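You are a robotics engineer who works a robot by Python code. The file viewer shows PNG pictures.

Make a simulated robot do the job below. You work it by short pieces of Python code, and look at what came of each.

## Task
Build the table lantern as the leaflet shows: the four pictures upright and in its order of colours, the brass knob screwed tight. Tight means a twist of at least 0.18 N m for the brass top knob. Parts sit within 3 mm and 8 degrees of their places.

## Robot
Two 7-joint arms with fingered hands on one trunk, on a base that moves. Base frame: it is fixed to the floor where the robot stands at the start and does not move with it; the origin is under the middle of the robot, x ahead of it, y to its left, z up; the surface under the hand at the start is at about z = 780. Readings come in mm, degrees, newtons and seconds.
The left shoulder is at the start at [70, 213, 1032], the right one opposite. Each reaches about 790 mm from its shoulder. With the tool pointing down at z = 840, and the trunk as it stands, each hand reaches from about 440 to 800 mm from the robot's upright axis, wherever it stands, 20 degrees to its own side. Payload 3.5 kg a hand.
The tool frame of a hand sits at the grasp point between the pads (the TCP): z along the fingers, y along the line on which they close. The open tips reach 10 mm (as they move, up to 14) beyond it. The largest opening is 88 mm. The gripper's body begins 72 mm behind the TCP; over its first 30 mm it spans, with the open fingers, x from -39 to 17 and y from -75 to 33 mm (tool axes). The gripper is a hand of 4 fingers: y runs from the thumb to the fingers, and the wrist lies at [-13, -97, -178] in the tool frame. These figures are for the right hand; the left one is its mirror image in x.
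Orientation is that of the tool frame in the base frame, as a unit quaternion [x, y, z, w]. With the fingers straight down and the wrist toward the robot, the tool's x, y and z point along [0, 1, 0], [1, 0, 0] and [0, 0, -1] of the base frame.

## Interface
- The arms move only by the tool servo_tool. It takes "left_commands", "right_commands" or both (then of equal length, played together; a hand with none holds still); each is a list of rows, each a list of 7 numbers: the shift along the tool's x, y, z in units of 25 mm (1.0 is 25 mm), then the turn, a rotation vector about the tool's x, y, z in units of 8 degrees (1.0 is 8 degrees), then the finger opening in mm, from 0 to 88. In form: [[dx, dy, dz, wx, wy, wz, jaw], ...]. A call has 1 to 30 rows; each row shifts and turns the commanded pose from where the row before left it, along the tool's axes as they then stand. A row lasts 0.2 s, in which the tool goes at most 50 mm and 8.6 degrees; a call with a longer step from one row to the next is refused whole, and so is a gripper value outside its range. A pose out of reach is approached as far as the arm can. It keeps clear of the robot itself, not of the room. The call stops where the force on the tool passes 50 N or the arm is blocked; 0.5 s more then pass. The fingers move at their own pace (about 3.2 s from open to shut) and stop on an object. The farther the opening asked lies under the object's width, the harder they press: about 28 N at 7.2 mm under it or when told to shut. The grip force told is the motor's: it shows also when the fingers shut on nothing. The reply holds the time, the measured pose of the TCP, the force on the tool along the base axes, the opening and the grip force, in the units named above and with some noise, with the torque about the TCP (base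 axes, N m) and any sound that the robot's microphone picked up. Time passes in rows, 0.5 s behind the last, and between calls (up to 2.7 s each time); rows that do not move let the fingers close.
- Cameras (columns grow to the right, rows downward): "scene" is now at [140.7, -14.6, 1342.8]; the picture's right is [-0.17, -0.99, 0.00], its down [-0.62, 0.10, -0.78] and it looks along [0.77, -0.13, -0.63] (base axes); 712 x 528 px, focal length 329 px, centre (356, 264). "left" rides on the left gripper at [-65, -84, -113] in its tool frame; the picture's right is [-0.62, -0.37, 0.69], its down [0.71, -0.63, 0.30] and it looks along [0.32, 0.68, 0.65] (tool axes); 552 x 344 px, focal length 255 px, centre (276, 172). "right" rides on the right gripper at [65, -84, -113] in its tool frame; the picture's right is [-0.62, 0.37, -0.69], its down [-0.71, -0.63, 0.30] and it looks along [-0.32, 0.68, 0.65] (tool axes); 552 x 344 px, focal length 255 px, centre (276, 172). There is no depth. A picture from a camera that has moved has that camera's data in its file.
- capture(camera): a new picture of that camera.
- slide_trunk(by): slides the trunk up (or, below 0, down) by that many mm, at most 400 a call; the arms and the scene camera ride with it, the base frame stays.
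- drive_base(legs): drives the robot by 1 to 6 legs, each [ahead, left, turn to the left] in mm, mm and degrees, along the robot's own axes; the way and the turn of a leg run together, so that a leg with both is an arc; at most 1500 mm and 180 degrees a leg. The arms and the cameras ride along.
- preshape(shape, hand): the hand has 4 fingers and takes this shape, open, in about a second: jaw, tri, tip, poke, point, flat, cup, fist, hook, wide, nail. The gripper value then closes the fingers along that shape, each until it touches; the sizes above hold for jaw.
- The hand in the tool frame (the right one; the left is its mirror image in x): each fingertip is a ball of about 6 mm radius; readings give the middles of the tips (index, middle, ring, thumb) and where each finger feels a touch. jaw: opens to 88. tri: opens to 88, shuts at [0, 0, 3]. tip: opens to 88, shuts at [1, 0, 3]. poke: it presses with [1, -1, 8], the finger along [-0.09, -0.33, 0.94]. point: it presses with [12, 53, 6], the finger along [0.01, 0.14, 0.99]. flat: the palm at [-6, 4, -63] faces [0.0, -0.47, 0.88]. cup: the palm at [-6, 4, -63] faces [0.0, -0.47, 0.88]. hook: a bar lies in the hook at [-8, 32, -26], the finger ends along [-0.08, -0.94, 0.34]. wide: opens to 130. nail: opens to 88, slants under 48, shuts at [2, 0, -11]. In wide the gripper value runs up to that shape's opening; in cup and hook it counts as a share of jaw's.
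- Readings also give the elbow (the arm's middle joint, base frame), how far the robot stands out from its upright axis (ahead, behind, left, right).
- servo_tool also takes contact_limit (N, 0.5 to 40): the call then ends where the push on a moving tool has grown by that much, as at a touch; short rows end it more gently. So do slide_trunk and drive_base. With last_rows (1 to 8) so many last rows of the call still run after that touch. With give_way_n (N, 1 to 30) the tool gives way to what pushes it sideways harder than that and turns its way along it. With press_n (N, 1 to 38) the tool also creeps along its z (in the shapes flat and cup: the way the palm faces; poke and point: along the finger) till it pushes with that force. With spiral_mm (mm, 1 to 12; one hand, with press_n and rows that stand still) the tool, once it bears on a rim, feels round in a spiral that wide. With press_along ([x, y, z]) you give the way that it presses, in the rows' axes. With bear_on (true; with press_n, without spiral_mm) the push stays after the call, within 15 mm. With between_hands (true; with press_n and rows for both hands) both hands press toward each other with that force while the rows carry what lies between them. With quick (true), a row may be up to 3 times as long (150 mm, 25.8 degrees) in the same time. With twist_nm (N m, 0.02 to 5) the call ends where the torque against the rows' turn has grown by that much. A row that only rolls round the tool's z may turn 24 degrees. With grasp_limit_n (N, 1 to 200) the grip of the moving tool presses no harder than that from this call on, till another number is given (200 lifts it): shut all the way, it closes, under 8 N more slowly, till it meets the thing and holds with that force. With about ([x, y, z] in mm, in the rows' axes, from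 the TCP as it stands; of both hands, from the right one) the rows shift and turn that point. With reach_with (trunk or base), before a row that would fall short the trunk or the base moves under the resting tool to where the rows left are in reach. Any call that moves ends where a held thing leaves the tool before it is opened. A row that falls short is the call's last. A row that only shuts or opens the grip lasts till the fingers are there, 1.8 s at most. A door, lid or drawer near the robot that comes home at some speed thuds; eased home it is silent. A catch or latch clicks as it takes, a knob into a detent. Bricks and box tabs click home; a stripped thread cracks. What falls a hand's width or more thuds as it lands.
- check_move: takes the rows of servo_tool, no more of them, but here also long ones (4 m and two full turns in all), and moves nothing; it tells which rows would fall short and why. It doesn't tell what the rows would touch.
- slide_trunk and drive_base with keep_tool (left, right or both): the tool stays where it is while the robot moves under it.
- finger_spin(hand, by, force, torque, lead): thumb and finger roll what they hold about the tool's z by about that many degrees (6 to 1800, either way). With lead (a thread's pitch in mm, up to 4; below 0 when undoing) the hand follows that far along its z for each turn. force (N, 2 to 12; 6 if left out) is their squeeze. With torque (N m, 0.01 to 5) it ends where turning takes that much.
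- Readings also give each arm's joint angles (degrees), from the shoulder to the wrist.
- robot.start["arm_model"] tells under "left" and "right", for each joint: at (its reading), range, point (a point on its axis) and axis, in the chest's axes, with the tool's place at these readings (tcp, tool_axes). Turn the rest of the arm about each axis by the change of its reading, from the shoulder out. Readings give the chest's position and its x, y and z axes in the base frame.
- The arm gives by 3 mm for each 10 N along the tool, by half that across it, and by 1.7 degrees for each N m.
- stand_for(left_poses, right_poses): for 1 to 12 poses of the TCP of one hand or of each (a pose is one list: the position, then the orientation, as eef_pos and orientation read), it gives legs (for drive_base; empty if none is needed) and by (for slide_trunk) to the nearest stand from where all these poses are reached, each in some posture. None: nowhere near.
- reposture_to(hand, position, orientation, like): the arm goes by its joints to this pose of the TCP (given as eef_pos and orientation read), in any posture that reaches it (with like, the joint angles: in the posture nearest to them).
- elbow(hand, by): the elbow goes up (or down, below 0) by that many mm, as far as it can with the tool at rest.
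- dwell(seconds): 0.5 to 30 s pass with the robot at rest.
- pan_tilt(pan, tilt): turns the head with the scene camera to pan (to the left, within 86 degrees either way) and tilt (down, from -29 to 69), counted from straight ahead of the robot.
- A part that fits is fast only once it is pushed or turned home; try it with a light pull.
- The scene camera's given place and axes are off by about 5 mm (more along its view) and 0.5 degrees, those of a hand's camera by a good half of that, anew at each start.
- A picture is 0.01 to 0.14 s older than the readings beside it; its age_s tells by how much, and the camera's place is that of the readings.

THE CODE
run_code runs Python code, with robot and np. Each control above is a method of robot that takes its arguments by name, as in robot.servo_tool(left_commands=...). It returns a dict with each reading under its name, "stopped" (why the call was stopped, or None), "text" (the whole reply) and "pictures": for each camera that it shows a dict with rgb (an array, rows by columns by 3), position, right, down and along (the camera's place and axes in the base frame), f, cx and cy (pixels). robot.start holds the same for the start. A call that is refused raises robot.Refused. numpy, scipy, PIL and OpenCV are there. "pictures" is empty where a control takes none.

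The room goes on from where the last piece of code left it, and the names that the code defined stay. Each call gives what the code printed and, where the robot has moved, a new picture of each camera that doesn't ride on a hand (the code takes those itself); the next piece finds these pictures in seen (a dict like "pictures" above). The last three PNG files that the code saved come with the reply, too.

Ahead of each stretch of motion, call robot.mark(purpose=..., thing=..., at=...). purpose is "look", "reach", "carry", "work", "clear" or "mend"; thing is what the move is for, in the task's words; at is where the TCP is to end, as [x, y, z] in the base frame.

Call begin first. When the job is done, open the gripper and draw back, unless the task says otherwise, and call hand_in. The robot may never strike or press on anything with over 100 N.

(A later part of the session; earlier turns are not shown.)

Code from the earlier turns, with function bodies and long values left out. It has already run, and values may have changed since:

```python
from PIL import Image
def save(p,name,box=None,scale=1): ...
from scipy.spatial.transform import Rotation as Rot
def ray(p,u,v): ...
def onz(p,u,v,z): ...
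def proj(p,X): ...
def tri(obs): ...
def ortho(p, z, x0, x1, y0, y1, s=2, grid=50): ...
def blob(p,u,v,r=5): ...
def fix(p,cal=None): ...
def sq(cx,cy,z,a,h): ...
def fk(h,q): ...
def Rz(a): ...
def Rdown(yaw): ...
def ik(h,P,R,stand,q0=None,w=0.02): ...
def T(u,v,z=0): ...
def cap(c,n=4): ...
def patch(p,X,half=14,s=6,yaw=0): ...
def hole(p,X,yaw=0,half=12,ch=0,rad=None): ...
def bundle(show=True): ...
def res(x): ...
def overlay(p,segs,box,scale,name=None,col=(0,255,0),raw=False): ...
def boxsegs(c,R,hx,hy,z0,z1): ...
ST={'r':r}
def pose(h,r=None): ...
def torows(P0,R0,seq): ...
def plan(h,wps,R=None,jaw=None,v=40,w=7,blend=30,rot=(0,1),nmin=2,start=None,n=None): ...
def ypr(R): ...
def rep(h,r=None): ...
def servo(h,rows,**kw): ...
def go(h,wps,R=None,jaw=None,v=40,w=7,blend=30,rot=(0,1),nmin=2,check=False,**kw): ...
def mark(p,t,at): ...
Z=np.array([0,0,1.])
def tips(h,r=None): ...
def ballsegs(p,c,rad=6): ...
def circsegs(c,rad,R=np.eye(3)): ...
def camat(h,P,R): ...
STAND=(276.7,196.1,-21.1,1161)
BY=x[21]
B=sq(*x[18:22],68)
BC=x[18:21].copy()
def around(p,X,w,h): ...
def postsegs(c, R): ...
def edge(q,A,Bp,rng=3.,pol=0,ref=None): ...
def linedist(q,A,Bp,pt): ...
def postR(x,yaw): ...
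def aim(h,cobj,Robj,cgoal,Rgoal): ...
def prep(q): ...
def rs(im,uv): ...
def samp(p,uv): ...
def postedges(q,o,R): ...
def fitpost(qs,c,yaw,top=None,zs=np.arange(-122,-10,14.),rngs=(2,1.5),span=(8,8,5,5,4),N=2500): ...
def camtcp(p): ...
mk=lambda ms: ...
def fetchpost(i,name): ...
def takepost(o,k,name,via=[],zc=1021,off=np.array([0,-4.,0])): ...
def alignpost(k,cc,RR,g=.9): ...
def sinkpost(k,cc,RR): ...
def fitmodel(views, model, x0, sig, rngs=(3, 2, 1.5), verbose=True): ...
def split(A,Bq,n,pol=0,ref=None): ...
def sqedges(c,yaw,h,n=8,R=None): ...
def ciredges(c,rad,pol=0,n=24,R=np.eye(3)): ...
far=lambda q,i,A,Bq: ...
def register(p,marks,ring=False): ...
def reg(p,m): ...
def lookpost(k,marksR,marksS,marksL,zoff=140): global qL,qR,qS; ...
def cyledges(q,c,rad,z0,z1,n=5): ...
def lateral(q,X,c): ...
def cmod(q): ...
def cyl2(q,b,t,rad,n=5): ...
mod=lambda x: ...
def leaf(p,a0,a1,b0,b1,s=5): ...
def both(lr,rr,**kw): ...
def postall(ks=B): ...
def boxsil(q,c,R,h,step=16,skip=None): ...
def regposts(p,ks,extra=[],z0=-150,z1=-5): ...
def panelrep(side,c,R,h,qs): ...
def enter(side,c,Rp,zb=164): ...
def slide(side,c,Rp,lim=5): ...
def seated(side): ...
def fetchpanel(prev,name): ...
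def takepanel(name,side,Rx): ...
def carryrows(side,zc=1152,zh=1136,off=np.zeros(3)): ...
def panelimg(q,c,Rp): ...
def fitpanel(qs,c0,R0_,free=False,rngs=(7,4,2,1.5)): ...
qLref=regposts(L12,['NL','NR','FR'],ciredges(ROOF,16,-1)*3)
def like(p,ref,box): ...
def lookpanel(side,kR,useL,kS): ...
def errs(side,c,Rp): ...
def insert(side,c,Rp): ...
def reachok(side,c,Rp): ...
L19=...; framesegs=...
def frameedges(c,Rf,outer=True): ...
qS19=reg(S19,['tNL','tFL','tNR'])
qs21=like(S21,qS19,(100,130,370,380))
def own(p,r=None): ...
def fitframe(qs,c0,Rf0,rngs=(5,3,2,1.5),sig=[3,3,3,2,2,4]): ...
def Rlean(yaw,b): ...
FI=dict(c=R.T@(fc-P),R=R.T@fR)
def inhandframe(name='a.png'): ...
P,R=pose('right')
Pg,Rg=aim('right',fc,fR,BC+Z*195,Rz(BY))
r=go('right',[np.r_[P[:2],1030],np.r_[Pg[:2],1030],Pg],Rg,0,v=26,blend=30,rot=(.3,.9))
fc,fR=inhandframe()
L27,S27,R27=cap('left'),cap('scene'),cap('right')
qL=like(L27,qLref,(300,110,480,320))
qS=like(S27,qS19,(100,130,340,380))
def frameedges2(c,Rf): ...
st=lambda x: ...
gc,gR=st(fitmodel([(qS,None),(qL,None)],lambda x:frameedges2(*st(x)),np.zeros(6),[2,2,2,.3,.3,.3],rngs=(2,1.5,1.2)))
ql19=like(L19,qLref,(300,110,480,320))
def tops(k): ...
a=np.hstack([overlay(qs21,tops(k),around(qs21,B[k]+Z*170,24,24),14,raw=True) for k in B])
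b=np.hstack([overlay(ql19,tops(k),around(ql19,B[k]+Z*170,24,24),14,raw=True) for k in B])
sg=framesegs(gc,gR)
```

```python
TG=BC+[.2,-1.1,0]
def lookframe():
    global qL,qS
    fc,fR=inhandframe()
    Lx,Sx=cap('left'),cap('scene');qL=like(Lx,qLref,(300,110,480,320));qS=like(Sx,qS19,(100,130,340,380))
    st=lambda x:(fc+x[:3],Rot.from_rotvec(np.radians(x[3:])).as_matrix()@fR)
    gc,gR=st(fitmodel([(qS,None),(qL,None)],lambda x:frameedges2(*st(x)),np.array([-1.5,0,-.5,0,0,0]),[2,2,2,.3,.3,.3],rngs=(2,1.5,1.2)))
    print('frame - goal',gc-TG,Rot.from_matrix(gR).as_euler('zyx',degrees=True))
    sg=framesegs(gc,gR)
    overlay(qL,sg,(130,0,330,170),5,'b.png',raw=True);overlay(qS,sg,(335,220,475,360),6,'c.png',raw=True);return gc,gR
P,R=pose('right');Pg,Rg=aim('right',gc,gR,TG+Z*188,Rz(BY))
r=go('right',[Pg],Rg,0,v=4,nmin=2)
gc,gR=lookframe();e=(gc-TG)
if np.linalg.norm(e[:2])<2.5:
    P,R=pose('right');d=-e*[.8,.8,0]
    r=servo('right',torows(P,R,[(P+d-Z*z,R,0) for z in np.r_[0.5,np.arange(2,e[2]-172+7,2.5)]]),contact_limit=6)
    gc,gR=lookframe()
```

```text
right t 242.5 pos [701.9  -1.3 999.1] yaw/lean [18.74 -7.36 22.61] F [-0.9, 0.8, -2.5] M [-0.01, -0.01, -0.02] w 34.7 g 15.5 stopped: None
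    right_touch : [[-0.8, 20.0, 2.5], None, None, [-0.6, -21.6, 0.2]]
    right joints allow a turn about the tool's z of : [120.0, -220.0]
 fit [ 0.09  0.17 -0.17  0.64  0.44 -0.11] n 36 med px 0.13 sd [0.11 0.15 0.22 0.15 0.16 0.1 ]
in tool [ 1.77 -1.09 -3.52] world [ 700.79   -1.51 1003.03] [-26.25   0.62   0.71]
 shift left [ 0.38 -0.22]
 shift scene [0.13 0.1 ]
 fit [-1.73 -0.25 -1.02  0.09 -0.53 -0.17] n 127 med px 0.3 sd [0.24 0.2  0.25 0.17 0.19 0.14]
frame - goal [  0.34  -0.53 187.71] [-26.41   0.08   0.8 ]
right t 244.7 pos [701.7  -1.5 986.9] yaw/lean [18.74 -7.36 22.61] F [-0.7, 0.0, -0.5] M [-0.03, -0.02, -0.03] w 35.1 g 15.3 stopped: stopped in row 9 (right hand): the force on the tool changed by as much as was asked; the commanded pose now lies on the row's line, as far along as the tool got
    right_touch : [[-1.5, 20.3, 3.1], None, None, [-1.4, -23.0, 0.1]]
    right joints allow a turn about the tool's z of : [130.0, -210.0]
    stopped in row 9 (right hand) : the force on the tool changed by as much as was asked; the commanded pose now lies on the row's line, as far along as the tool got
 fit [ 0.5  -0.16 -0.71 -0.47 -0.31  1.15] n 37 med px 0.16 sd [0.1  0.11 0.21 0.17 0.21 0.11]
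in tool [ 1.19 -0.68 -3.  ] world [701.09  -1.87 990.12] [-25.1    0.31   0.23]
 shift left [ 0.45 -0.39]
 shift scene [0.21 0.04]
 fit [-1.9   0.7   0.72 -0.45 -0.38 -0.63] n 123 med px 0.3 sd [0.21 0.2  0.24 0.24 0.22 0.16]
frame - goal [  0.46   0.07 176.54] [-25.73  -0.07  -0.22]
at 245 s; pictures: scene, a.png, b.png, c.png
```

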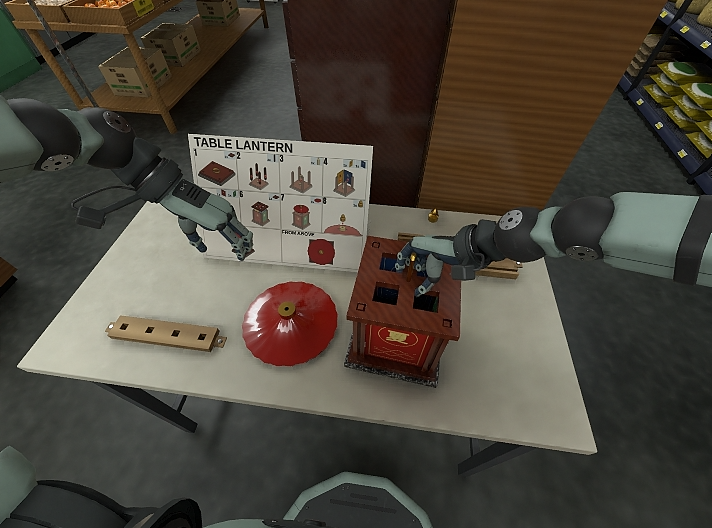

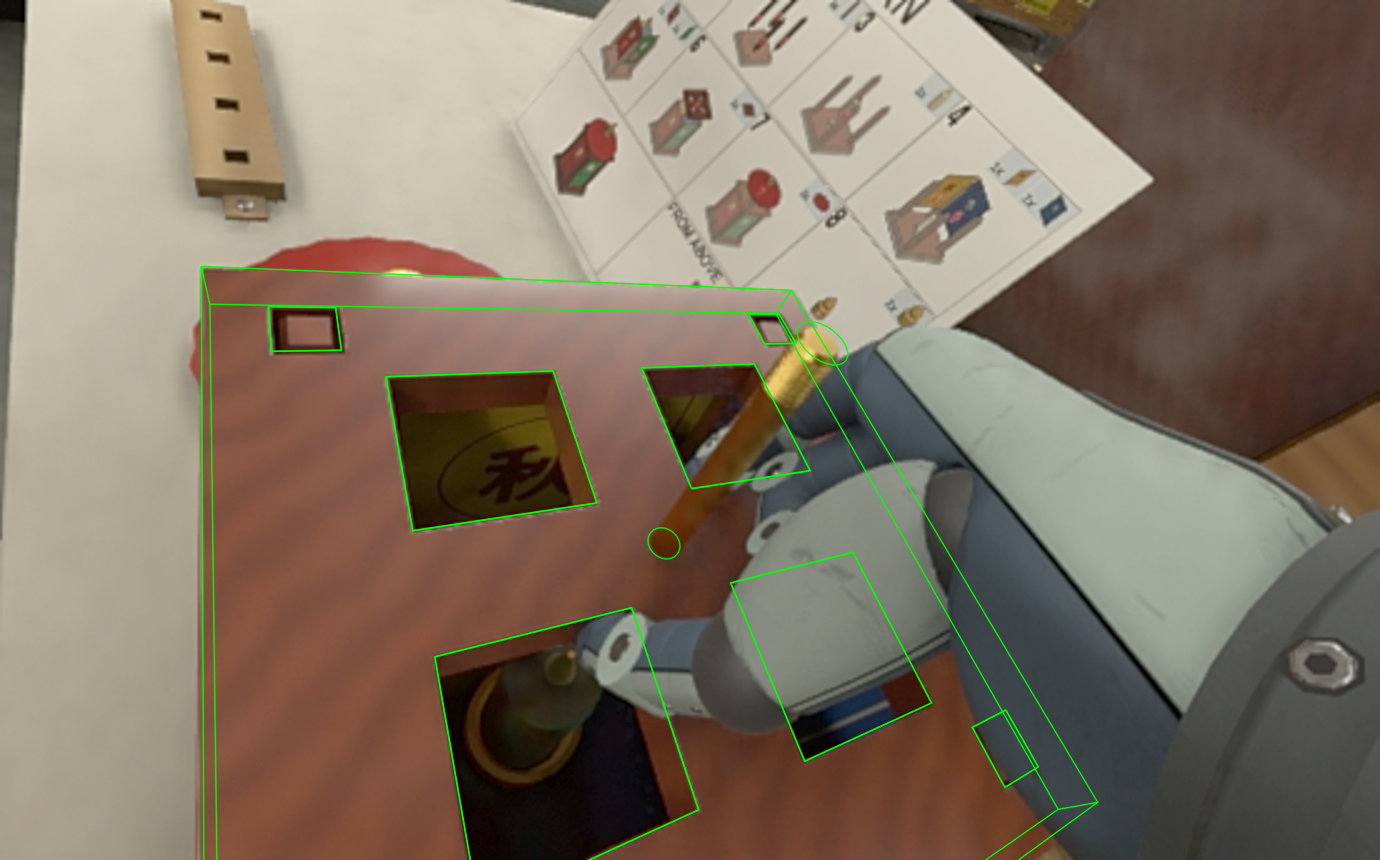

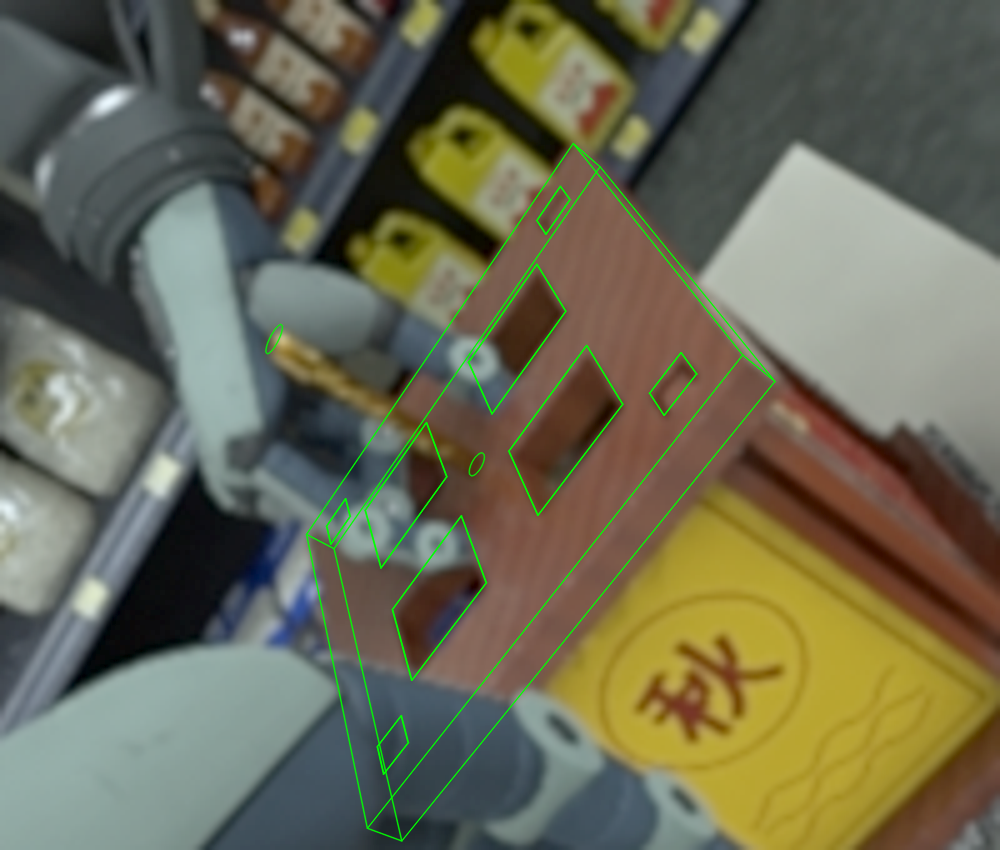

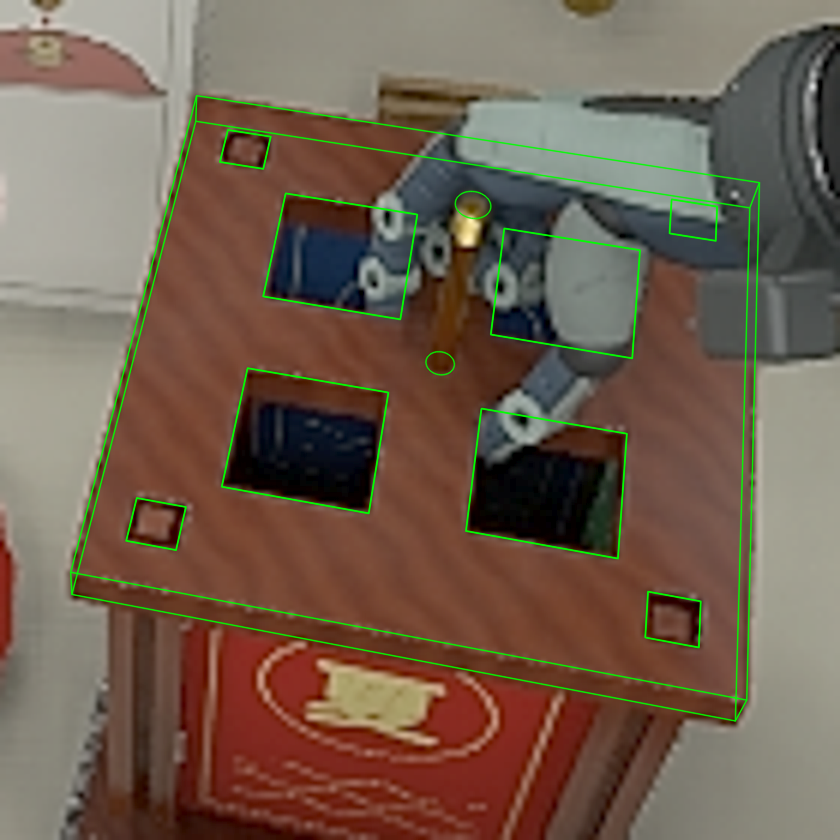

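```python
import inspect
Sx,Lx,Rx=cap('scene'),cap('left'),cap('right')
save(Sx,'a.png',None,2);save(Lx,'b.png',None,2);save(Rx,'c.png',None,2)
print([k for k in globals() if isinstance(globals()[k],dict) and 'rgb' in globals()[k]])
```

```text
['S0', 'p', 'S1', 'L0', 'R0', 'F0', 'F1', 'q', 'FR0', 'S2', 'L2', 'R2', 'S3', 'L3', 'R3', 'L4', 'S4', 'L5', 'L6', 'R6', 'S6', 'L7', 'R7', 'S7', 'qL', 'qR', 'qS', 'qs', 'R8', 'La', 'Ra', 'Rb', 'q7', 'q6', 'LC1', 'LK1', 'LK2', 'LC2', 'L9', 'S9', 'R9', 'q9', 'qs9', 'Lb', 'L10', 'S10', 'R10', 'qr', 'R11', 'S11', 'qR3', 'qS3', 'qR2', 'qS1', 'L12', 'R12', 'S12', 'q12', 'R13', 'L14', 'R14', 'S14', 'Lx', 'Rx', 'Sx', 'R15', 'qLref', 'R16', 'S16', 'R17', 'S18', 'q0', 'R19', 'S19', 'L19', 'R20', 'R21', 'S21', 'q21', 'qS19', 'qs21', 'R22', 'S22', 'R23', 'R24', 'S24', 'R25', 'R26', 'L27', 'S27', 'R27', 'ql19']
at 245 s; pictures: a.png, b.png, c.png
```

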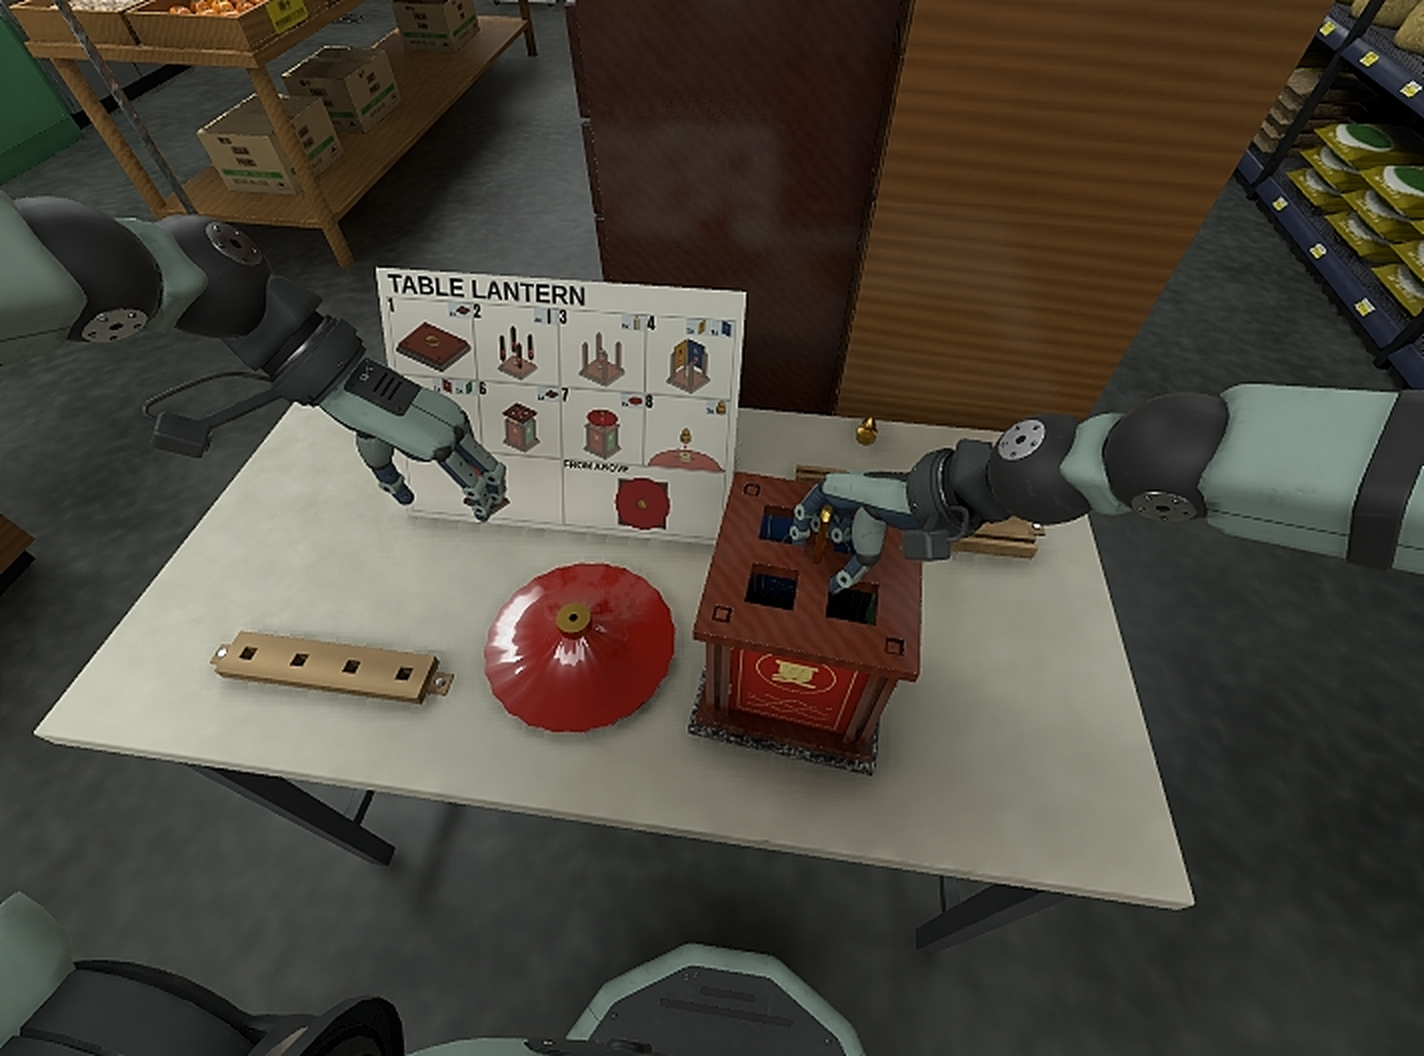

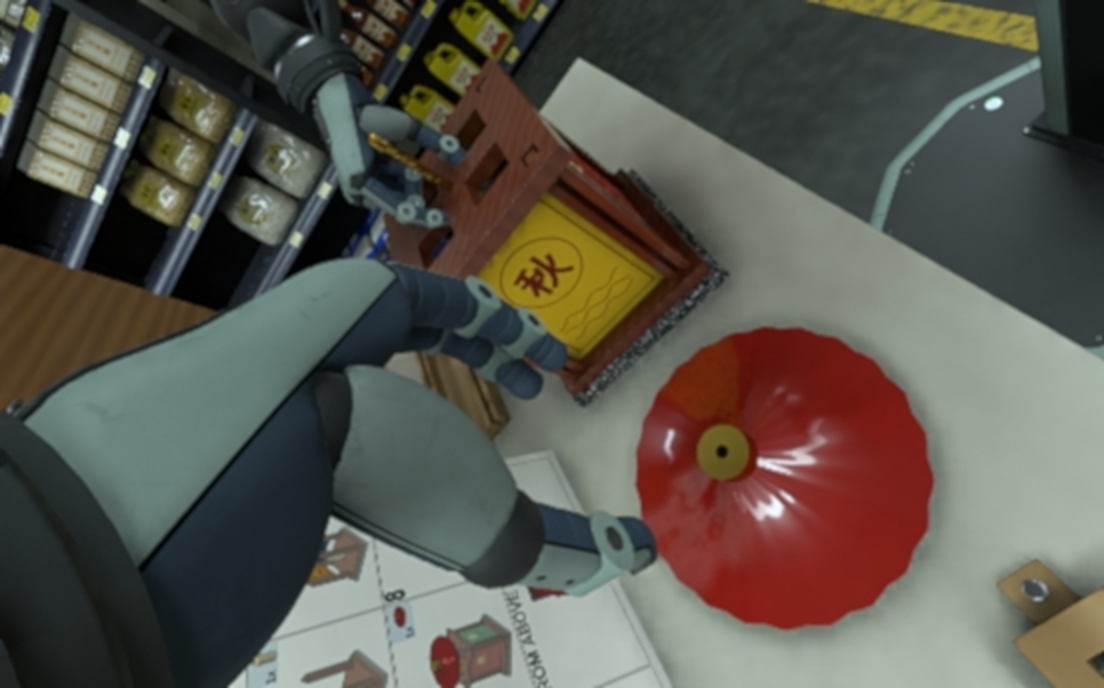

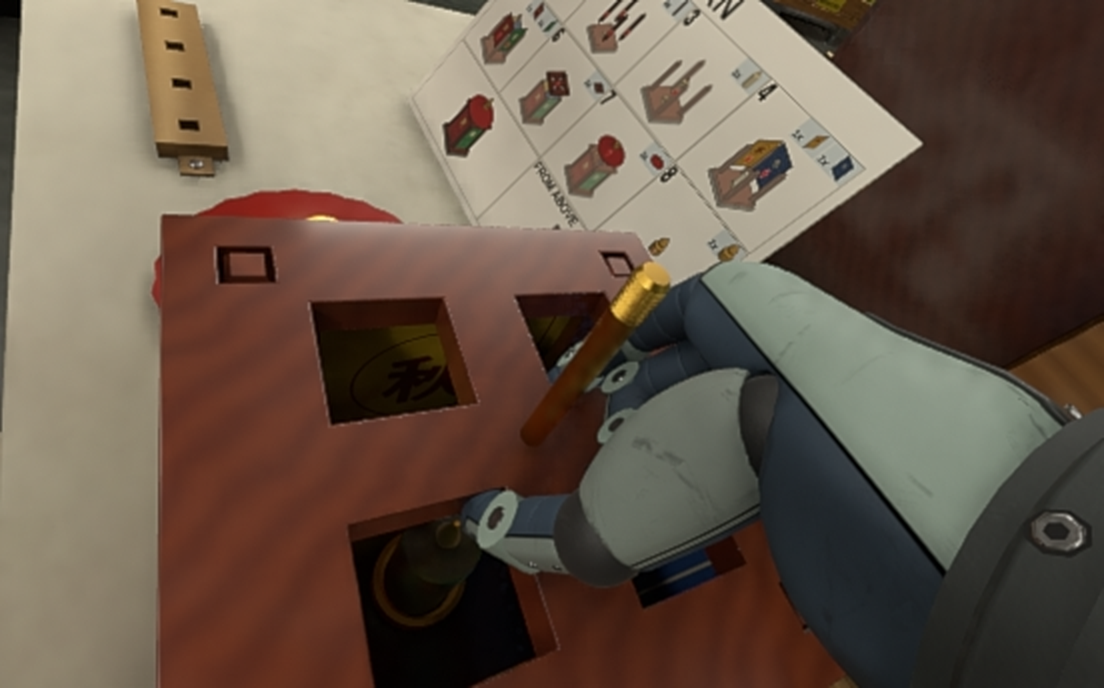

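```python
P,R=pose('right')
mark('work','top frame',P-[0,0,3])
r=go('right',[P-[0,0,4.5]],v=0.8,contact_limit=10)
print(r['text'][-400:])
gc,gR=lookframe()
Rx2=cap('right');save(Rx2,'a.png',(60,80,360,260),4)
```

```text
right t 246.5 pos [702.2   0.1 987. ] yaw/lean [18.55 -7.19 22.79] F [-0.6, -0.5, 6.3] M [-0.02, 0.08, 0.01] w 35.3 g 14.8 stopped: None
    right_touch : [[-1.6, 20.8, 3.7], None, None, [-0.5, -22.9, 0.0]]
    right joints allow a turn about the tool's z of : [130.0, -210.0]
3, -39.0]
right_elbow: [418.5, -246.8, 1289.5]
right joints allow a turn about the tool's z of: [130.0, -210.0]
trunk travel left (down, up): [-727.0, 113.0]
robot x, y, heading: [276.7, 196.1, -21.1]
stands out: [534.0, 265.0, 475.0, 436.0]
chest position: [276.4, 197.2, 1163.8]
chest axes: [[0.9331, -0.3597, -0.0021], [0.3597, 0.9331, -0.0006], [0.0022, -0.0002, 1.0]]
head pan, tilt: [8.0, 51.9]
 fit [-0.17  0.03  0.61 -0.23  0.2  -0.37] n 36 med px 0.2 sd [0.11 0.11 0.21 0.19 0.3  0.11]
in tool [ 1.52 -0.82 -3.51] world [701.41  -0.25 990.82] [-25.67   0.42   0.17]
 shift left [ 0.23 -0.04]
 shift scene [0.35 0.06]
 fit [-1.46 -0.53 -0.31 -0.1  -0.56 -0.19] n 124 med px 0.23 sd [0.21 0.18 0.24 0.2  0.2  0.15]
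frame - goal [  1.23   0.46 176.21] [-25.86  -0.14   0.08]
at 247 s; pictures: scene, b.png, c.png, a.png
```

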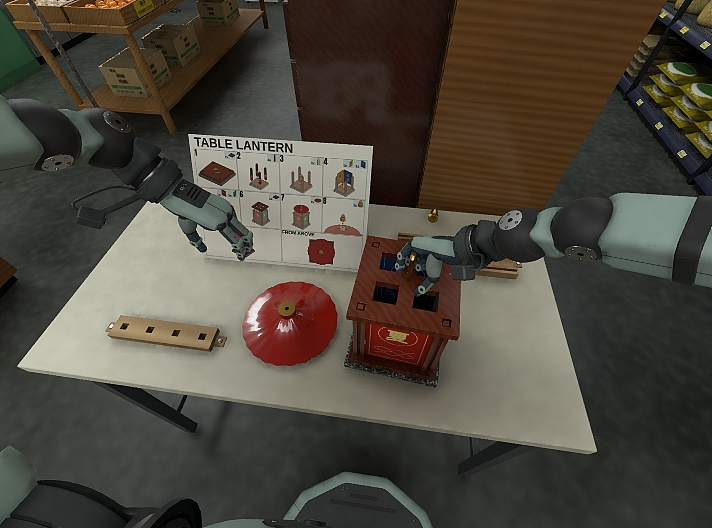

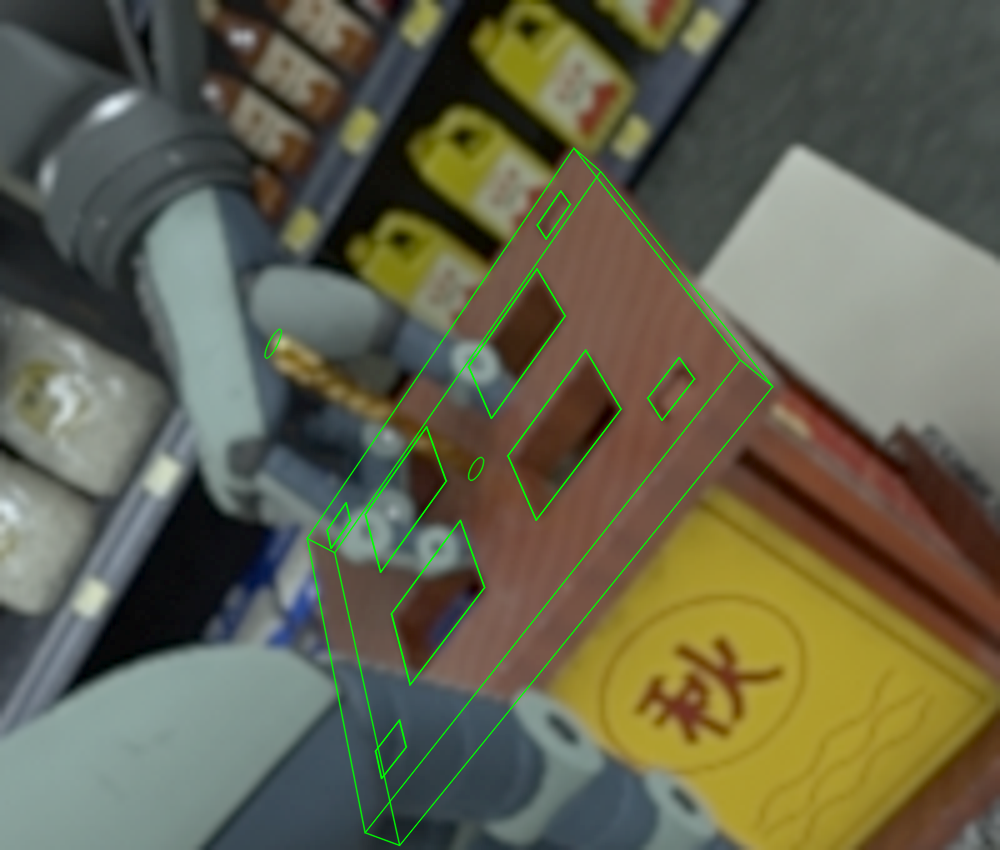

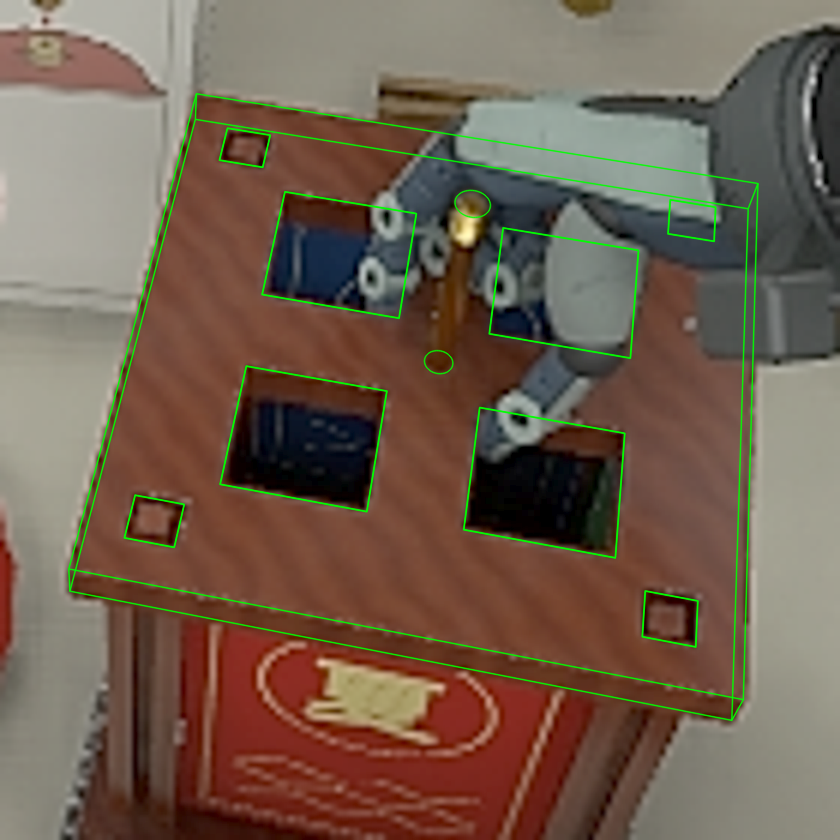

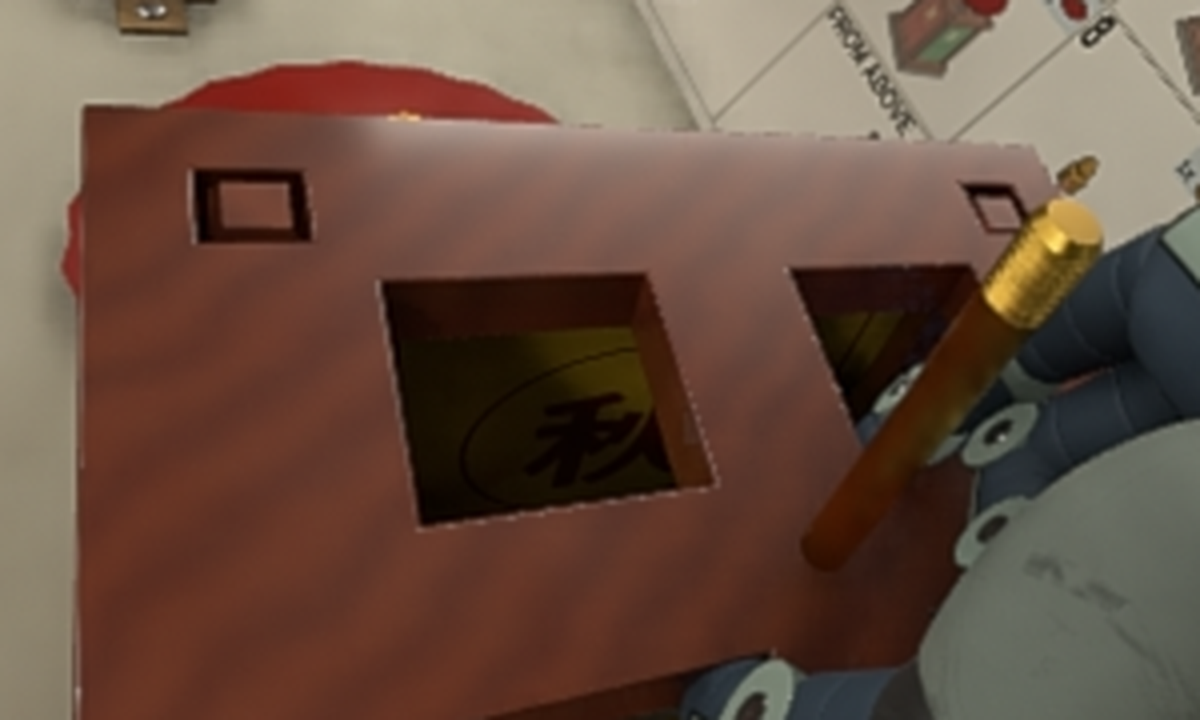

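```python
print(B, BC)
Lx=cap('left',8);Sx=cap('scene',8)
def gam(p,box,s,name,g=0.55):
    im=Image.fromarray((255*(p['rgb']/255.)**g).astype(np.uint8)).crop(box);im=im.resize((im.width*s,im.height*s),Image.BICUBIC);im.save(name)
gam(Lx,(250,50,330,130),12,'a.png');gam(Sx,(335,290,475,370),9,'b.png')
```

```text
{'FL': array([789.82,  30.07, 814.3 ]), 'FR': array([728.74, -91.44, 814.3 ]), 'NL': array([668.31,  91.16, 814.3 ]), 'NR': array([607.23, -30.35, 814.3 ])} [698.52  -0.14 814.3 ]
at 247 s; pictures: a.png, b.png
```

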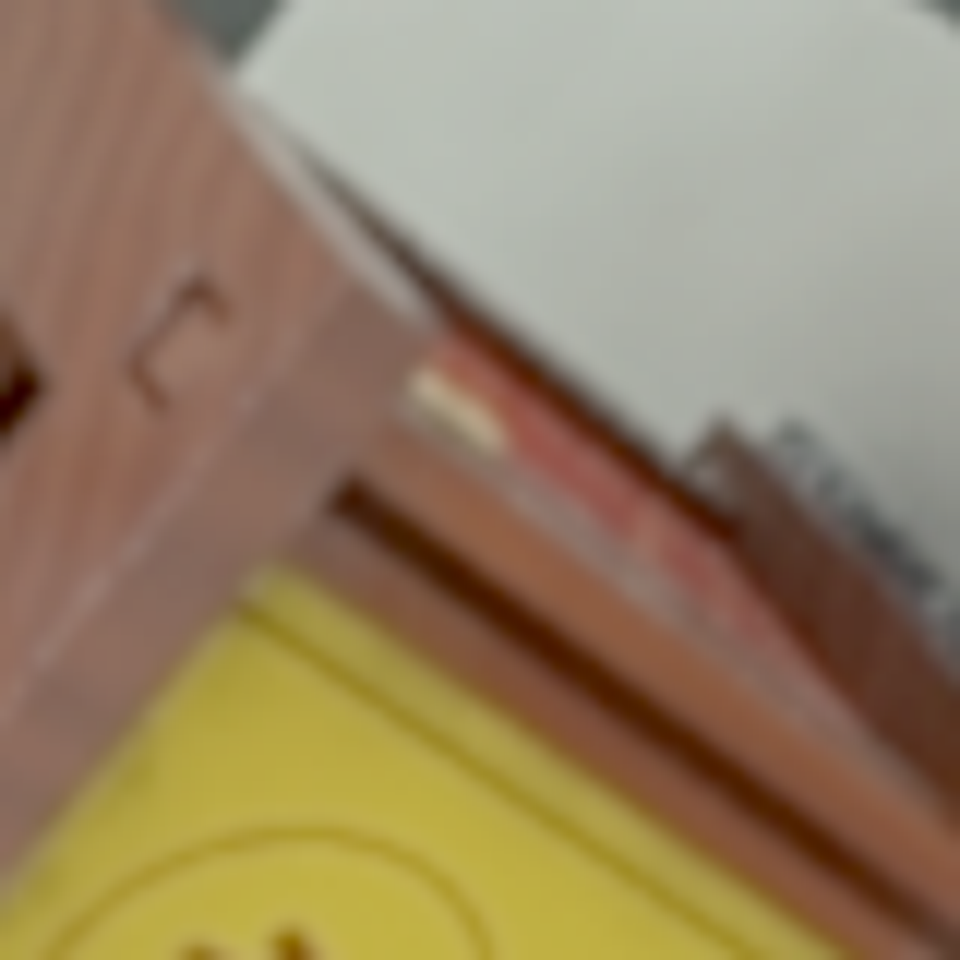

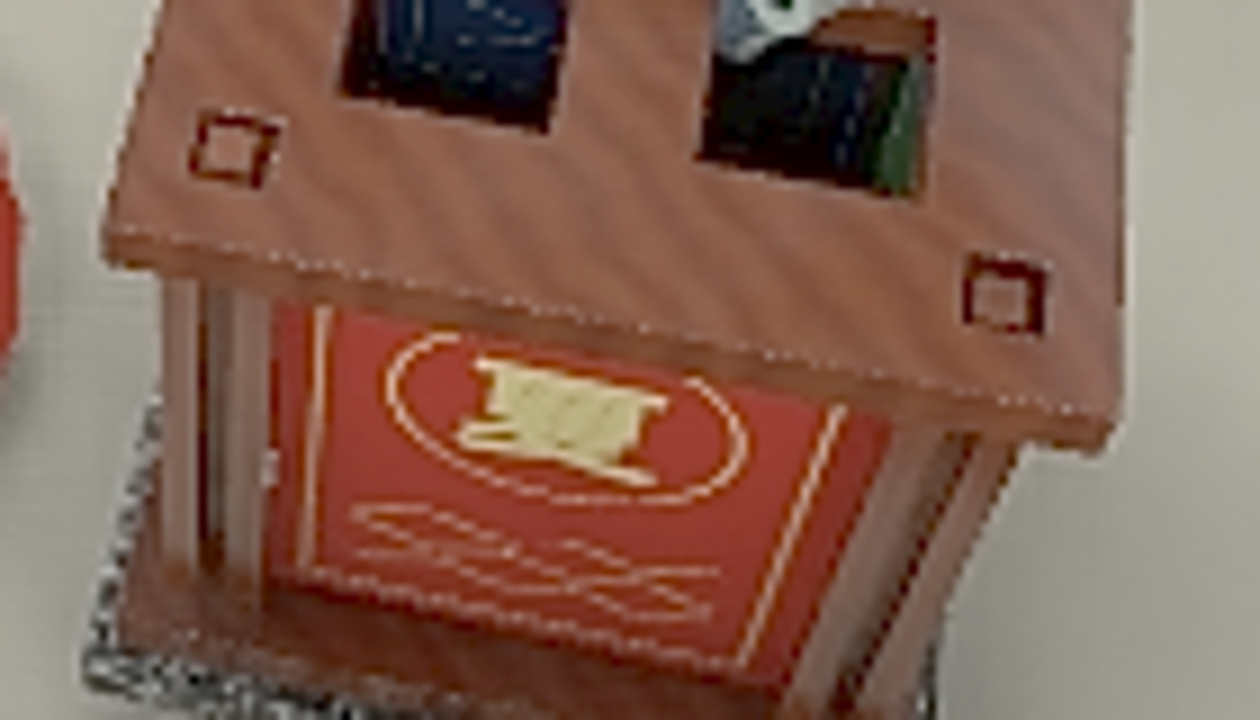

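```python
Rx=cap('right',8);P,R=pose('right');q=own(Rx)
fc,fR=P+R@FI['c'],R@FI['R']
sg=[]
for a,b in [(-1,1),(-1,-1)]:
    for d in (14,16):
        sg+=boxsegs(fc+fR@[a*33,b*33,0],fR,20,20,-d,-d)
sg+=boxsegs(fc+fR@[-68,68,0],fR,6.75,6.75,0,0)+boxsegs(fc+fR@[-68,68,0],fR,4,4,-2,-2)+boxsegs(fc+fR@[68,68,0],fR,4,4,-2,-2)
overlay(q,sg,(90,100,330,300),6,'a.png',raw=True)
```

```text
at 247 s; pictures: a.png
```

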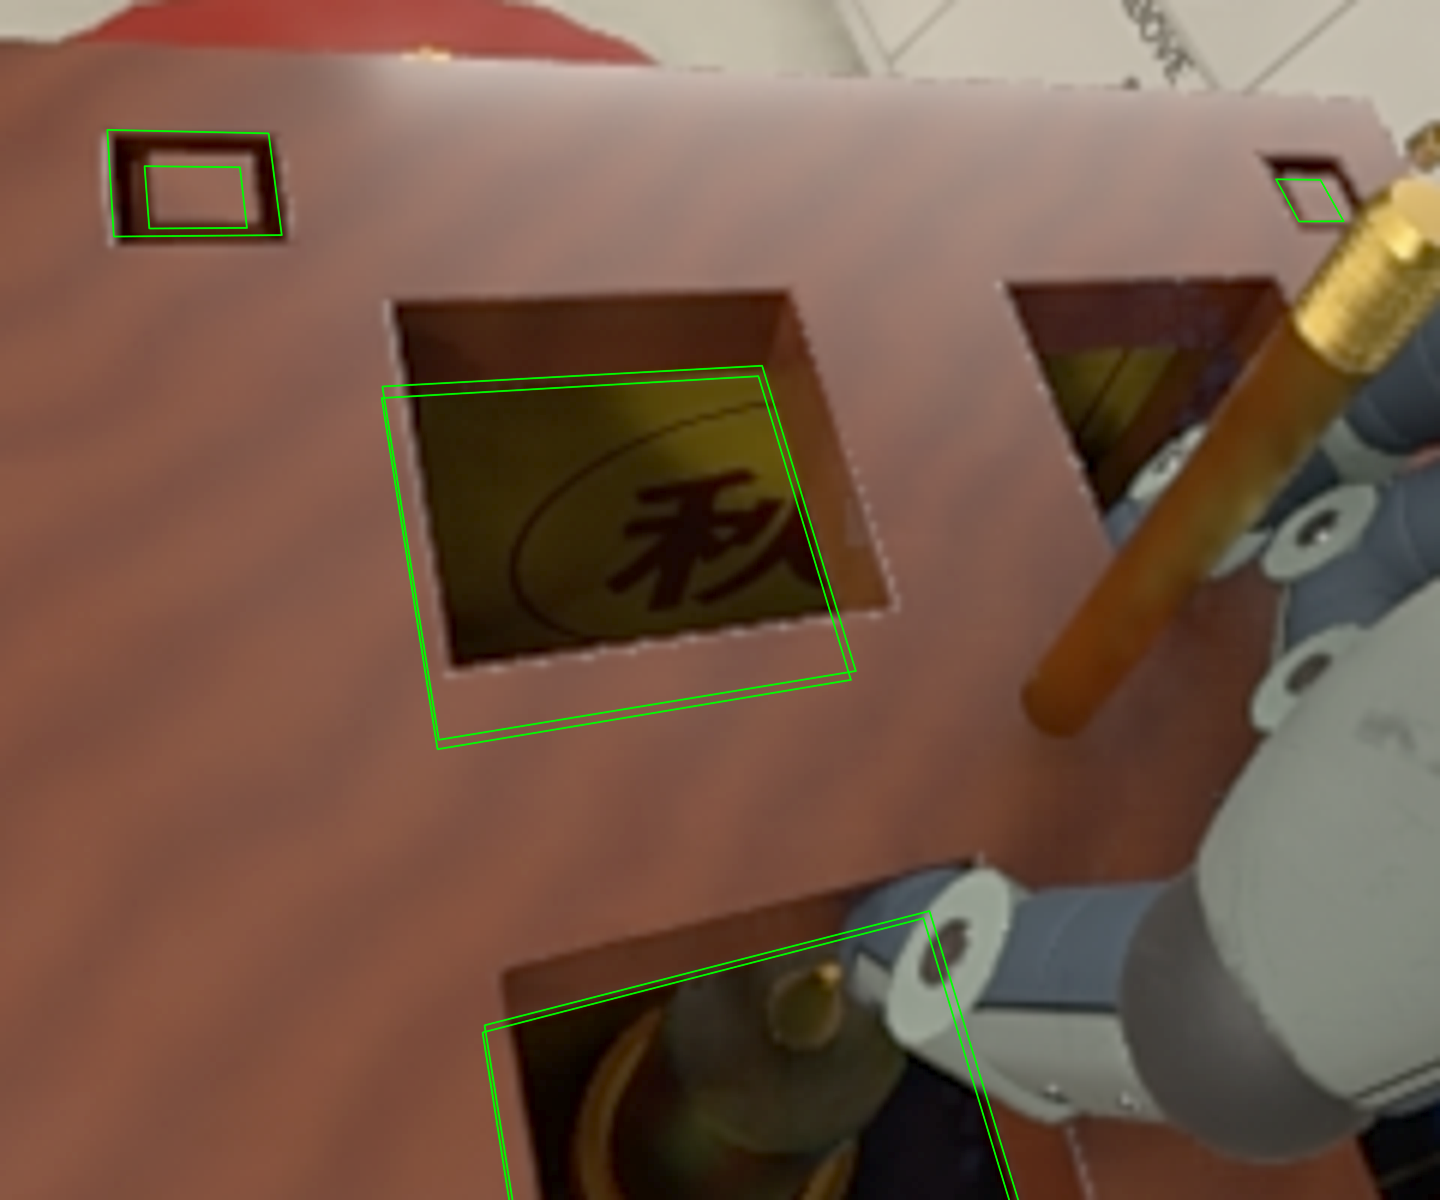

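```python
P,R=pose('right');Ti=lambda X:Rz(21)@np.array(X)
print('TCP uv',Ti(P),'rod uv',Ti(gc),'STAND',STAND)
rodtop=gc+[0,0,68]
for (u,v,z) in [(680,70,1090),(640,60,1100),(620,70,1130),(700,60,1130)]:
  for yw,b in [(18.5,26),(30,15),(40,0),(60,0)]:
    q=dict(Rx);q.pop('raw',None);q.update(camat('right',T(u,v,z),Rlean(yw,b)));q=fix(q)
    s=ik('right',T(u,v,z),Rlean(yw,b),STAND,ST['r']['right_joint angles'])
    print((u,v,z),yw,b,'cam',Ti(q['position']).round(),proj(q,gc).round(),proj(q,rodtop).round(),proj(q,rodtop+[0,0,65]).round(),round(s[1],1),round(s[2],1))
Lx=cap('left',8);Sx=cap('scene',8)
gam(Lx,(335,200,395,250),16,'a.png',.8);gam(Sx,(265,290,310,330),20,'b.png',.8)
ims=[]
KN=np.array([1022,-210,805.])
for n in ['R15','R16','R24','R25','R26','S16','S19','Sx']:
    p=globals()[n];bx=around(p,KN,44,44);ims.append(np.array(Image.fromarray(p['rgb']).crop(bx).resize((352,352),Image.BICUBIC)));print(n,bx,fix(p)['position'].round())
save(np.vstack([np.hstack(ims[:4]),np.hstack(ims[4:])]),'c.png')
```

```text
TCP uv [655.52 251.74 987.  ] rod uv [653.75 250.11 990.51] STAND (276.7, 196.1, -21.1, 1161)
(680, 70, 1090) 18.5 26 cam [ 610.   23. 1221.] [152. 125.] [152.  73.] [151.  -2.] 0.0 26.8
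(680, 70, 1090) 30 15 cam [ 601.   26. 1217.] [174.  97.] [190.  48.] [213. -23.] 0.0 25.4
(680, 70, 1090) 40 0 cam [ 582.   28. 1204.] [194.  70.] [230.  29.] [279. -28.] 0.0 23.0
(680, 70, 1090) 60 0 cam [ 603.   -3. 1204.] [240. 100.] [278.  69.] [328.  29.] 0.0 22.2
(640, 60, 1100) 18.5 26 cam [ 570.   13. 1231.] [185. 123.] [191.  77.] [199.  14.] 0.0 21.6
(640, 60, 1100) 30 15 cam [ 561.   16. 1227.] [206. 104.] [225.  62.] [252.   5.] 0.0 19.8
(640, 60, 1100) 40 0 cam [ 542.   18. 1214.] [221.  87.] [257.  54.] [303.  10.] 0.0 19.7
(640, 60, 1100) 60 0 cam [ 563.  -13. 1214.] [260. 121.] [297.  96.] [344.  65.] 0.0 19.4
(620, 70, 1130) 18.5 26 cam [ 550.   23. 1261.] [200. 143.] [208. 105.] [218.  54.] 0.0 19.8
(620, 70, 1130) 30 15 cam [ 541.   26. 1257.] [214. 128.] [233.  93.] [258.  48.] 0.0 19.7
(620, 70, 1130) 40 0 cam [ 522.   28. 1244.] [221. 112.] [253.  86.] [293.  52.] 0.0 19.6
(620, 70, 1130) 60 0 cam [ 543.   -3. 1244.] [254. 143.] [288. 123.] [330.  99.] 0.0 19.3
(700, 60, 1130) 18.5 26 cam [ 630.   13. 1261.] [133. 144.] [129. 100.] [123.  39.] 0.0 27.6
(700, 60, 1130) 30 15 cam [ 621.   16. 1257.] [149. 110.] [160.  67.] [174.   8.] 0.0 26.8
(700, 60, 1130) 40 0 cam [ 602.   18. 1244.] [164.  73.] [191.  36.] [228. -15.] 0.0 23.6
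(700, 60, 1130) 60 0 cam [ 623.  -13. 1244.] [214.  99.] [245.  71.] [285.  35.] 0.0 23.2
R15 (177, 160, 221, 204) [ 878.  -95. 1085.]
R16 (95, 77, 139, 121) [ 828. -214. 1088.]
R24 (362, 49, 406, 93) [ 563. -234.  951.]
R25 (374, 32, 418, 76) [ 563. -235.  922.]
R26 (373, 32, 417, 76) [ 563. -235.  922.]
S16 (411, 191, 455, 235) [ 407.  161. 1445.]
S19 (410, 191, 454, 235) [ 406.  160. 1447.]
Sx (410, 191, 454, 235) [ 405.  161. 1448.]
at 247 s; pictures: a.png, b.png, c.png
```

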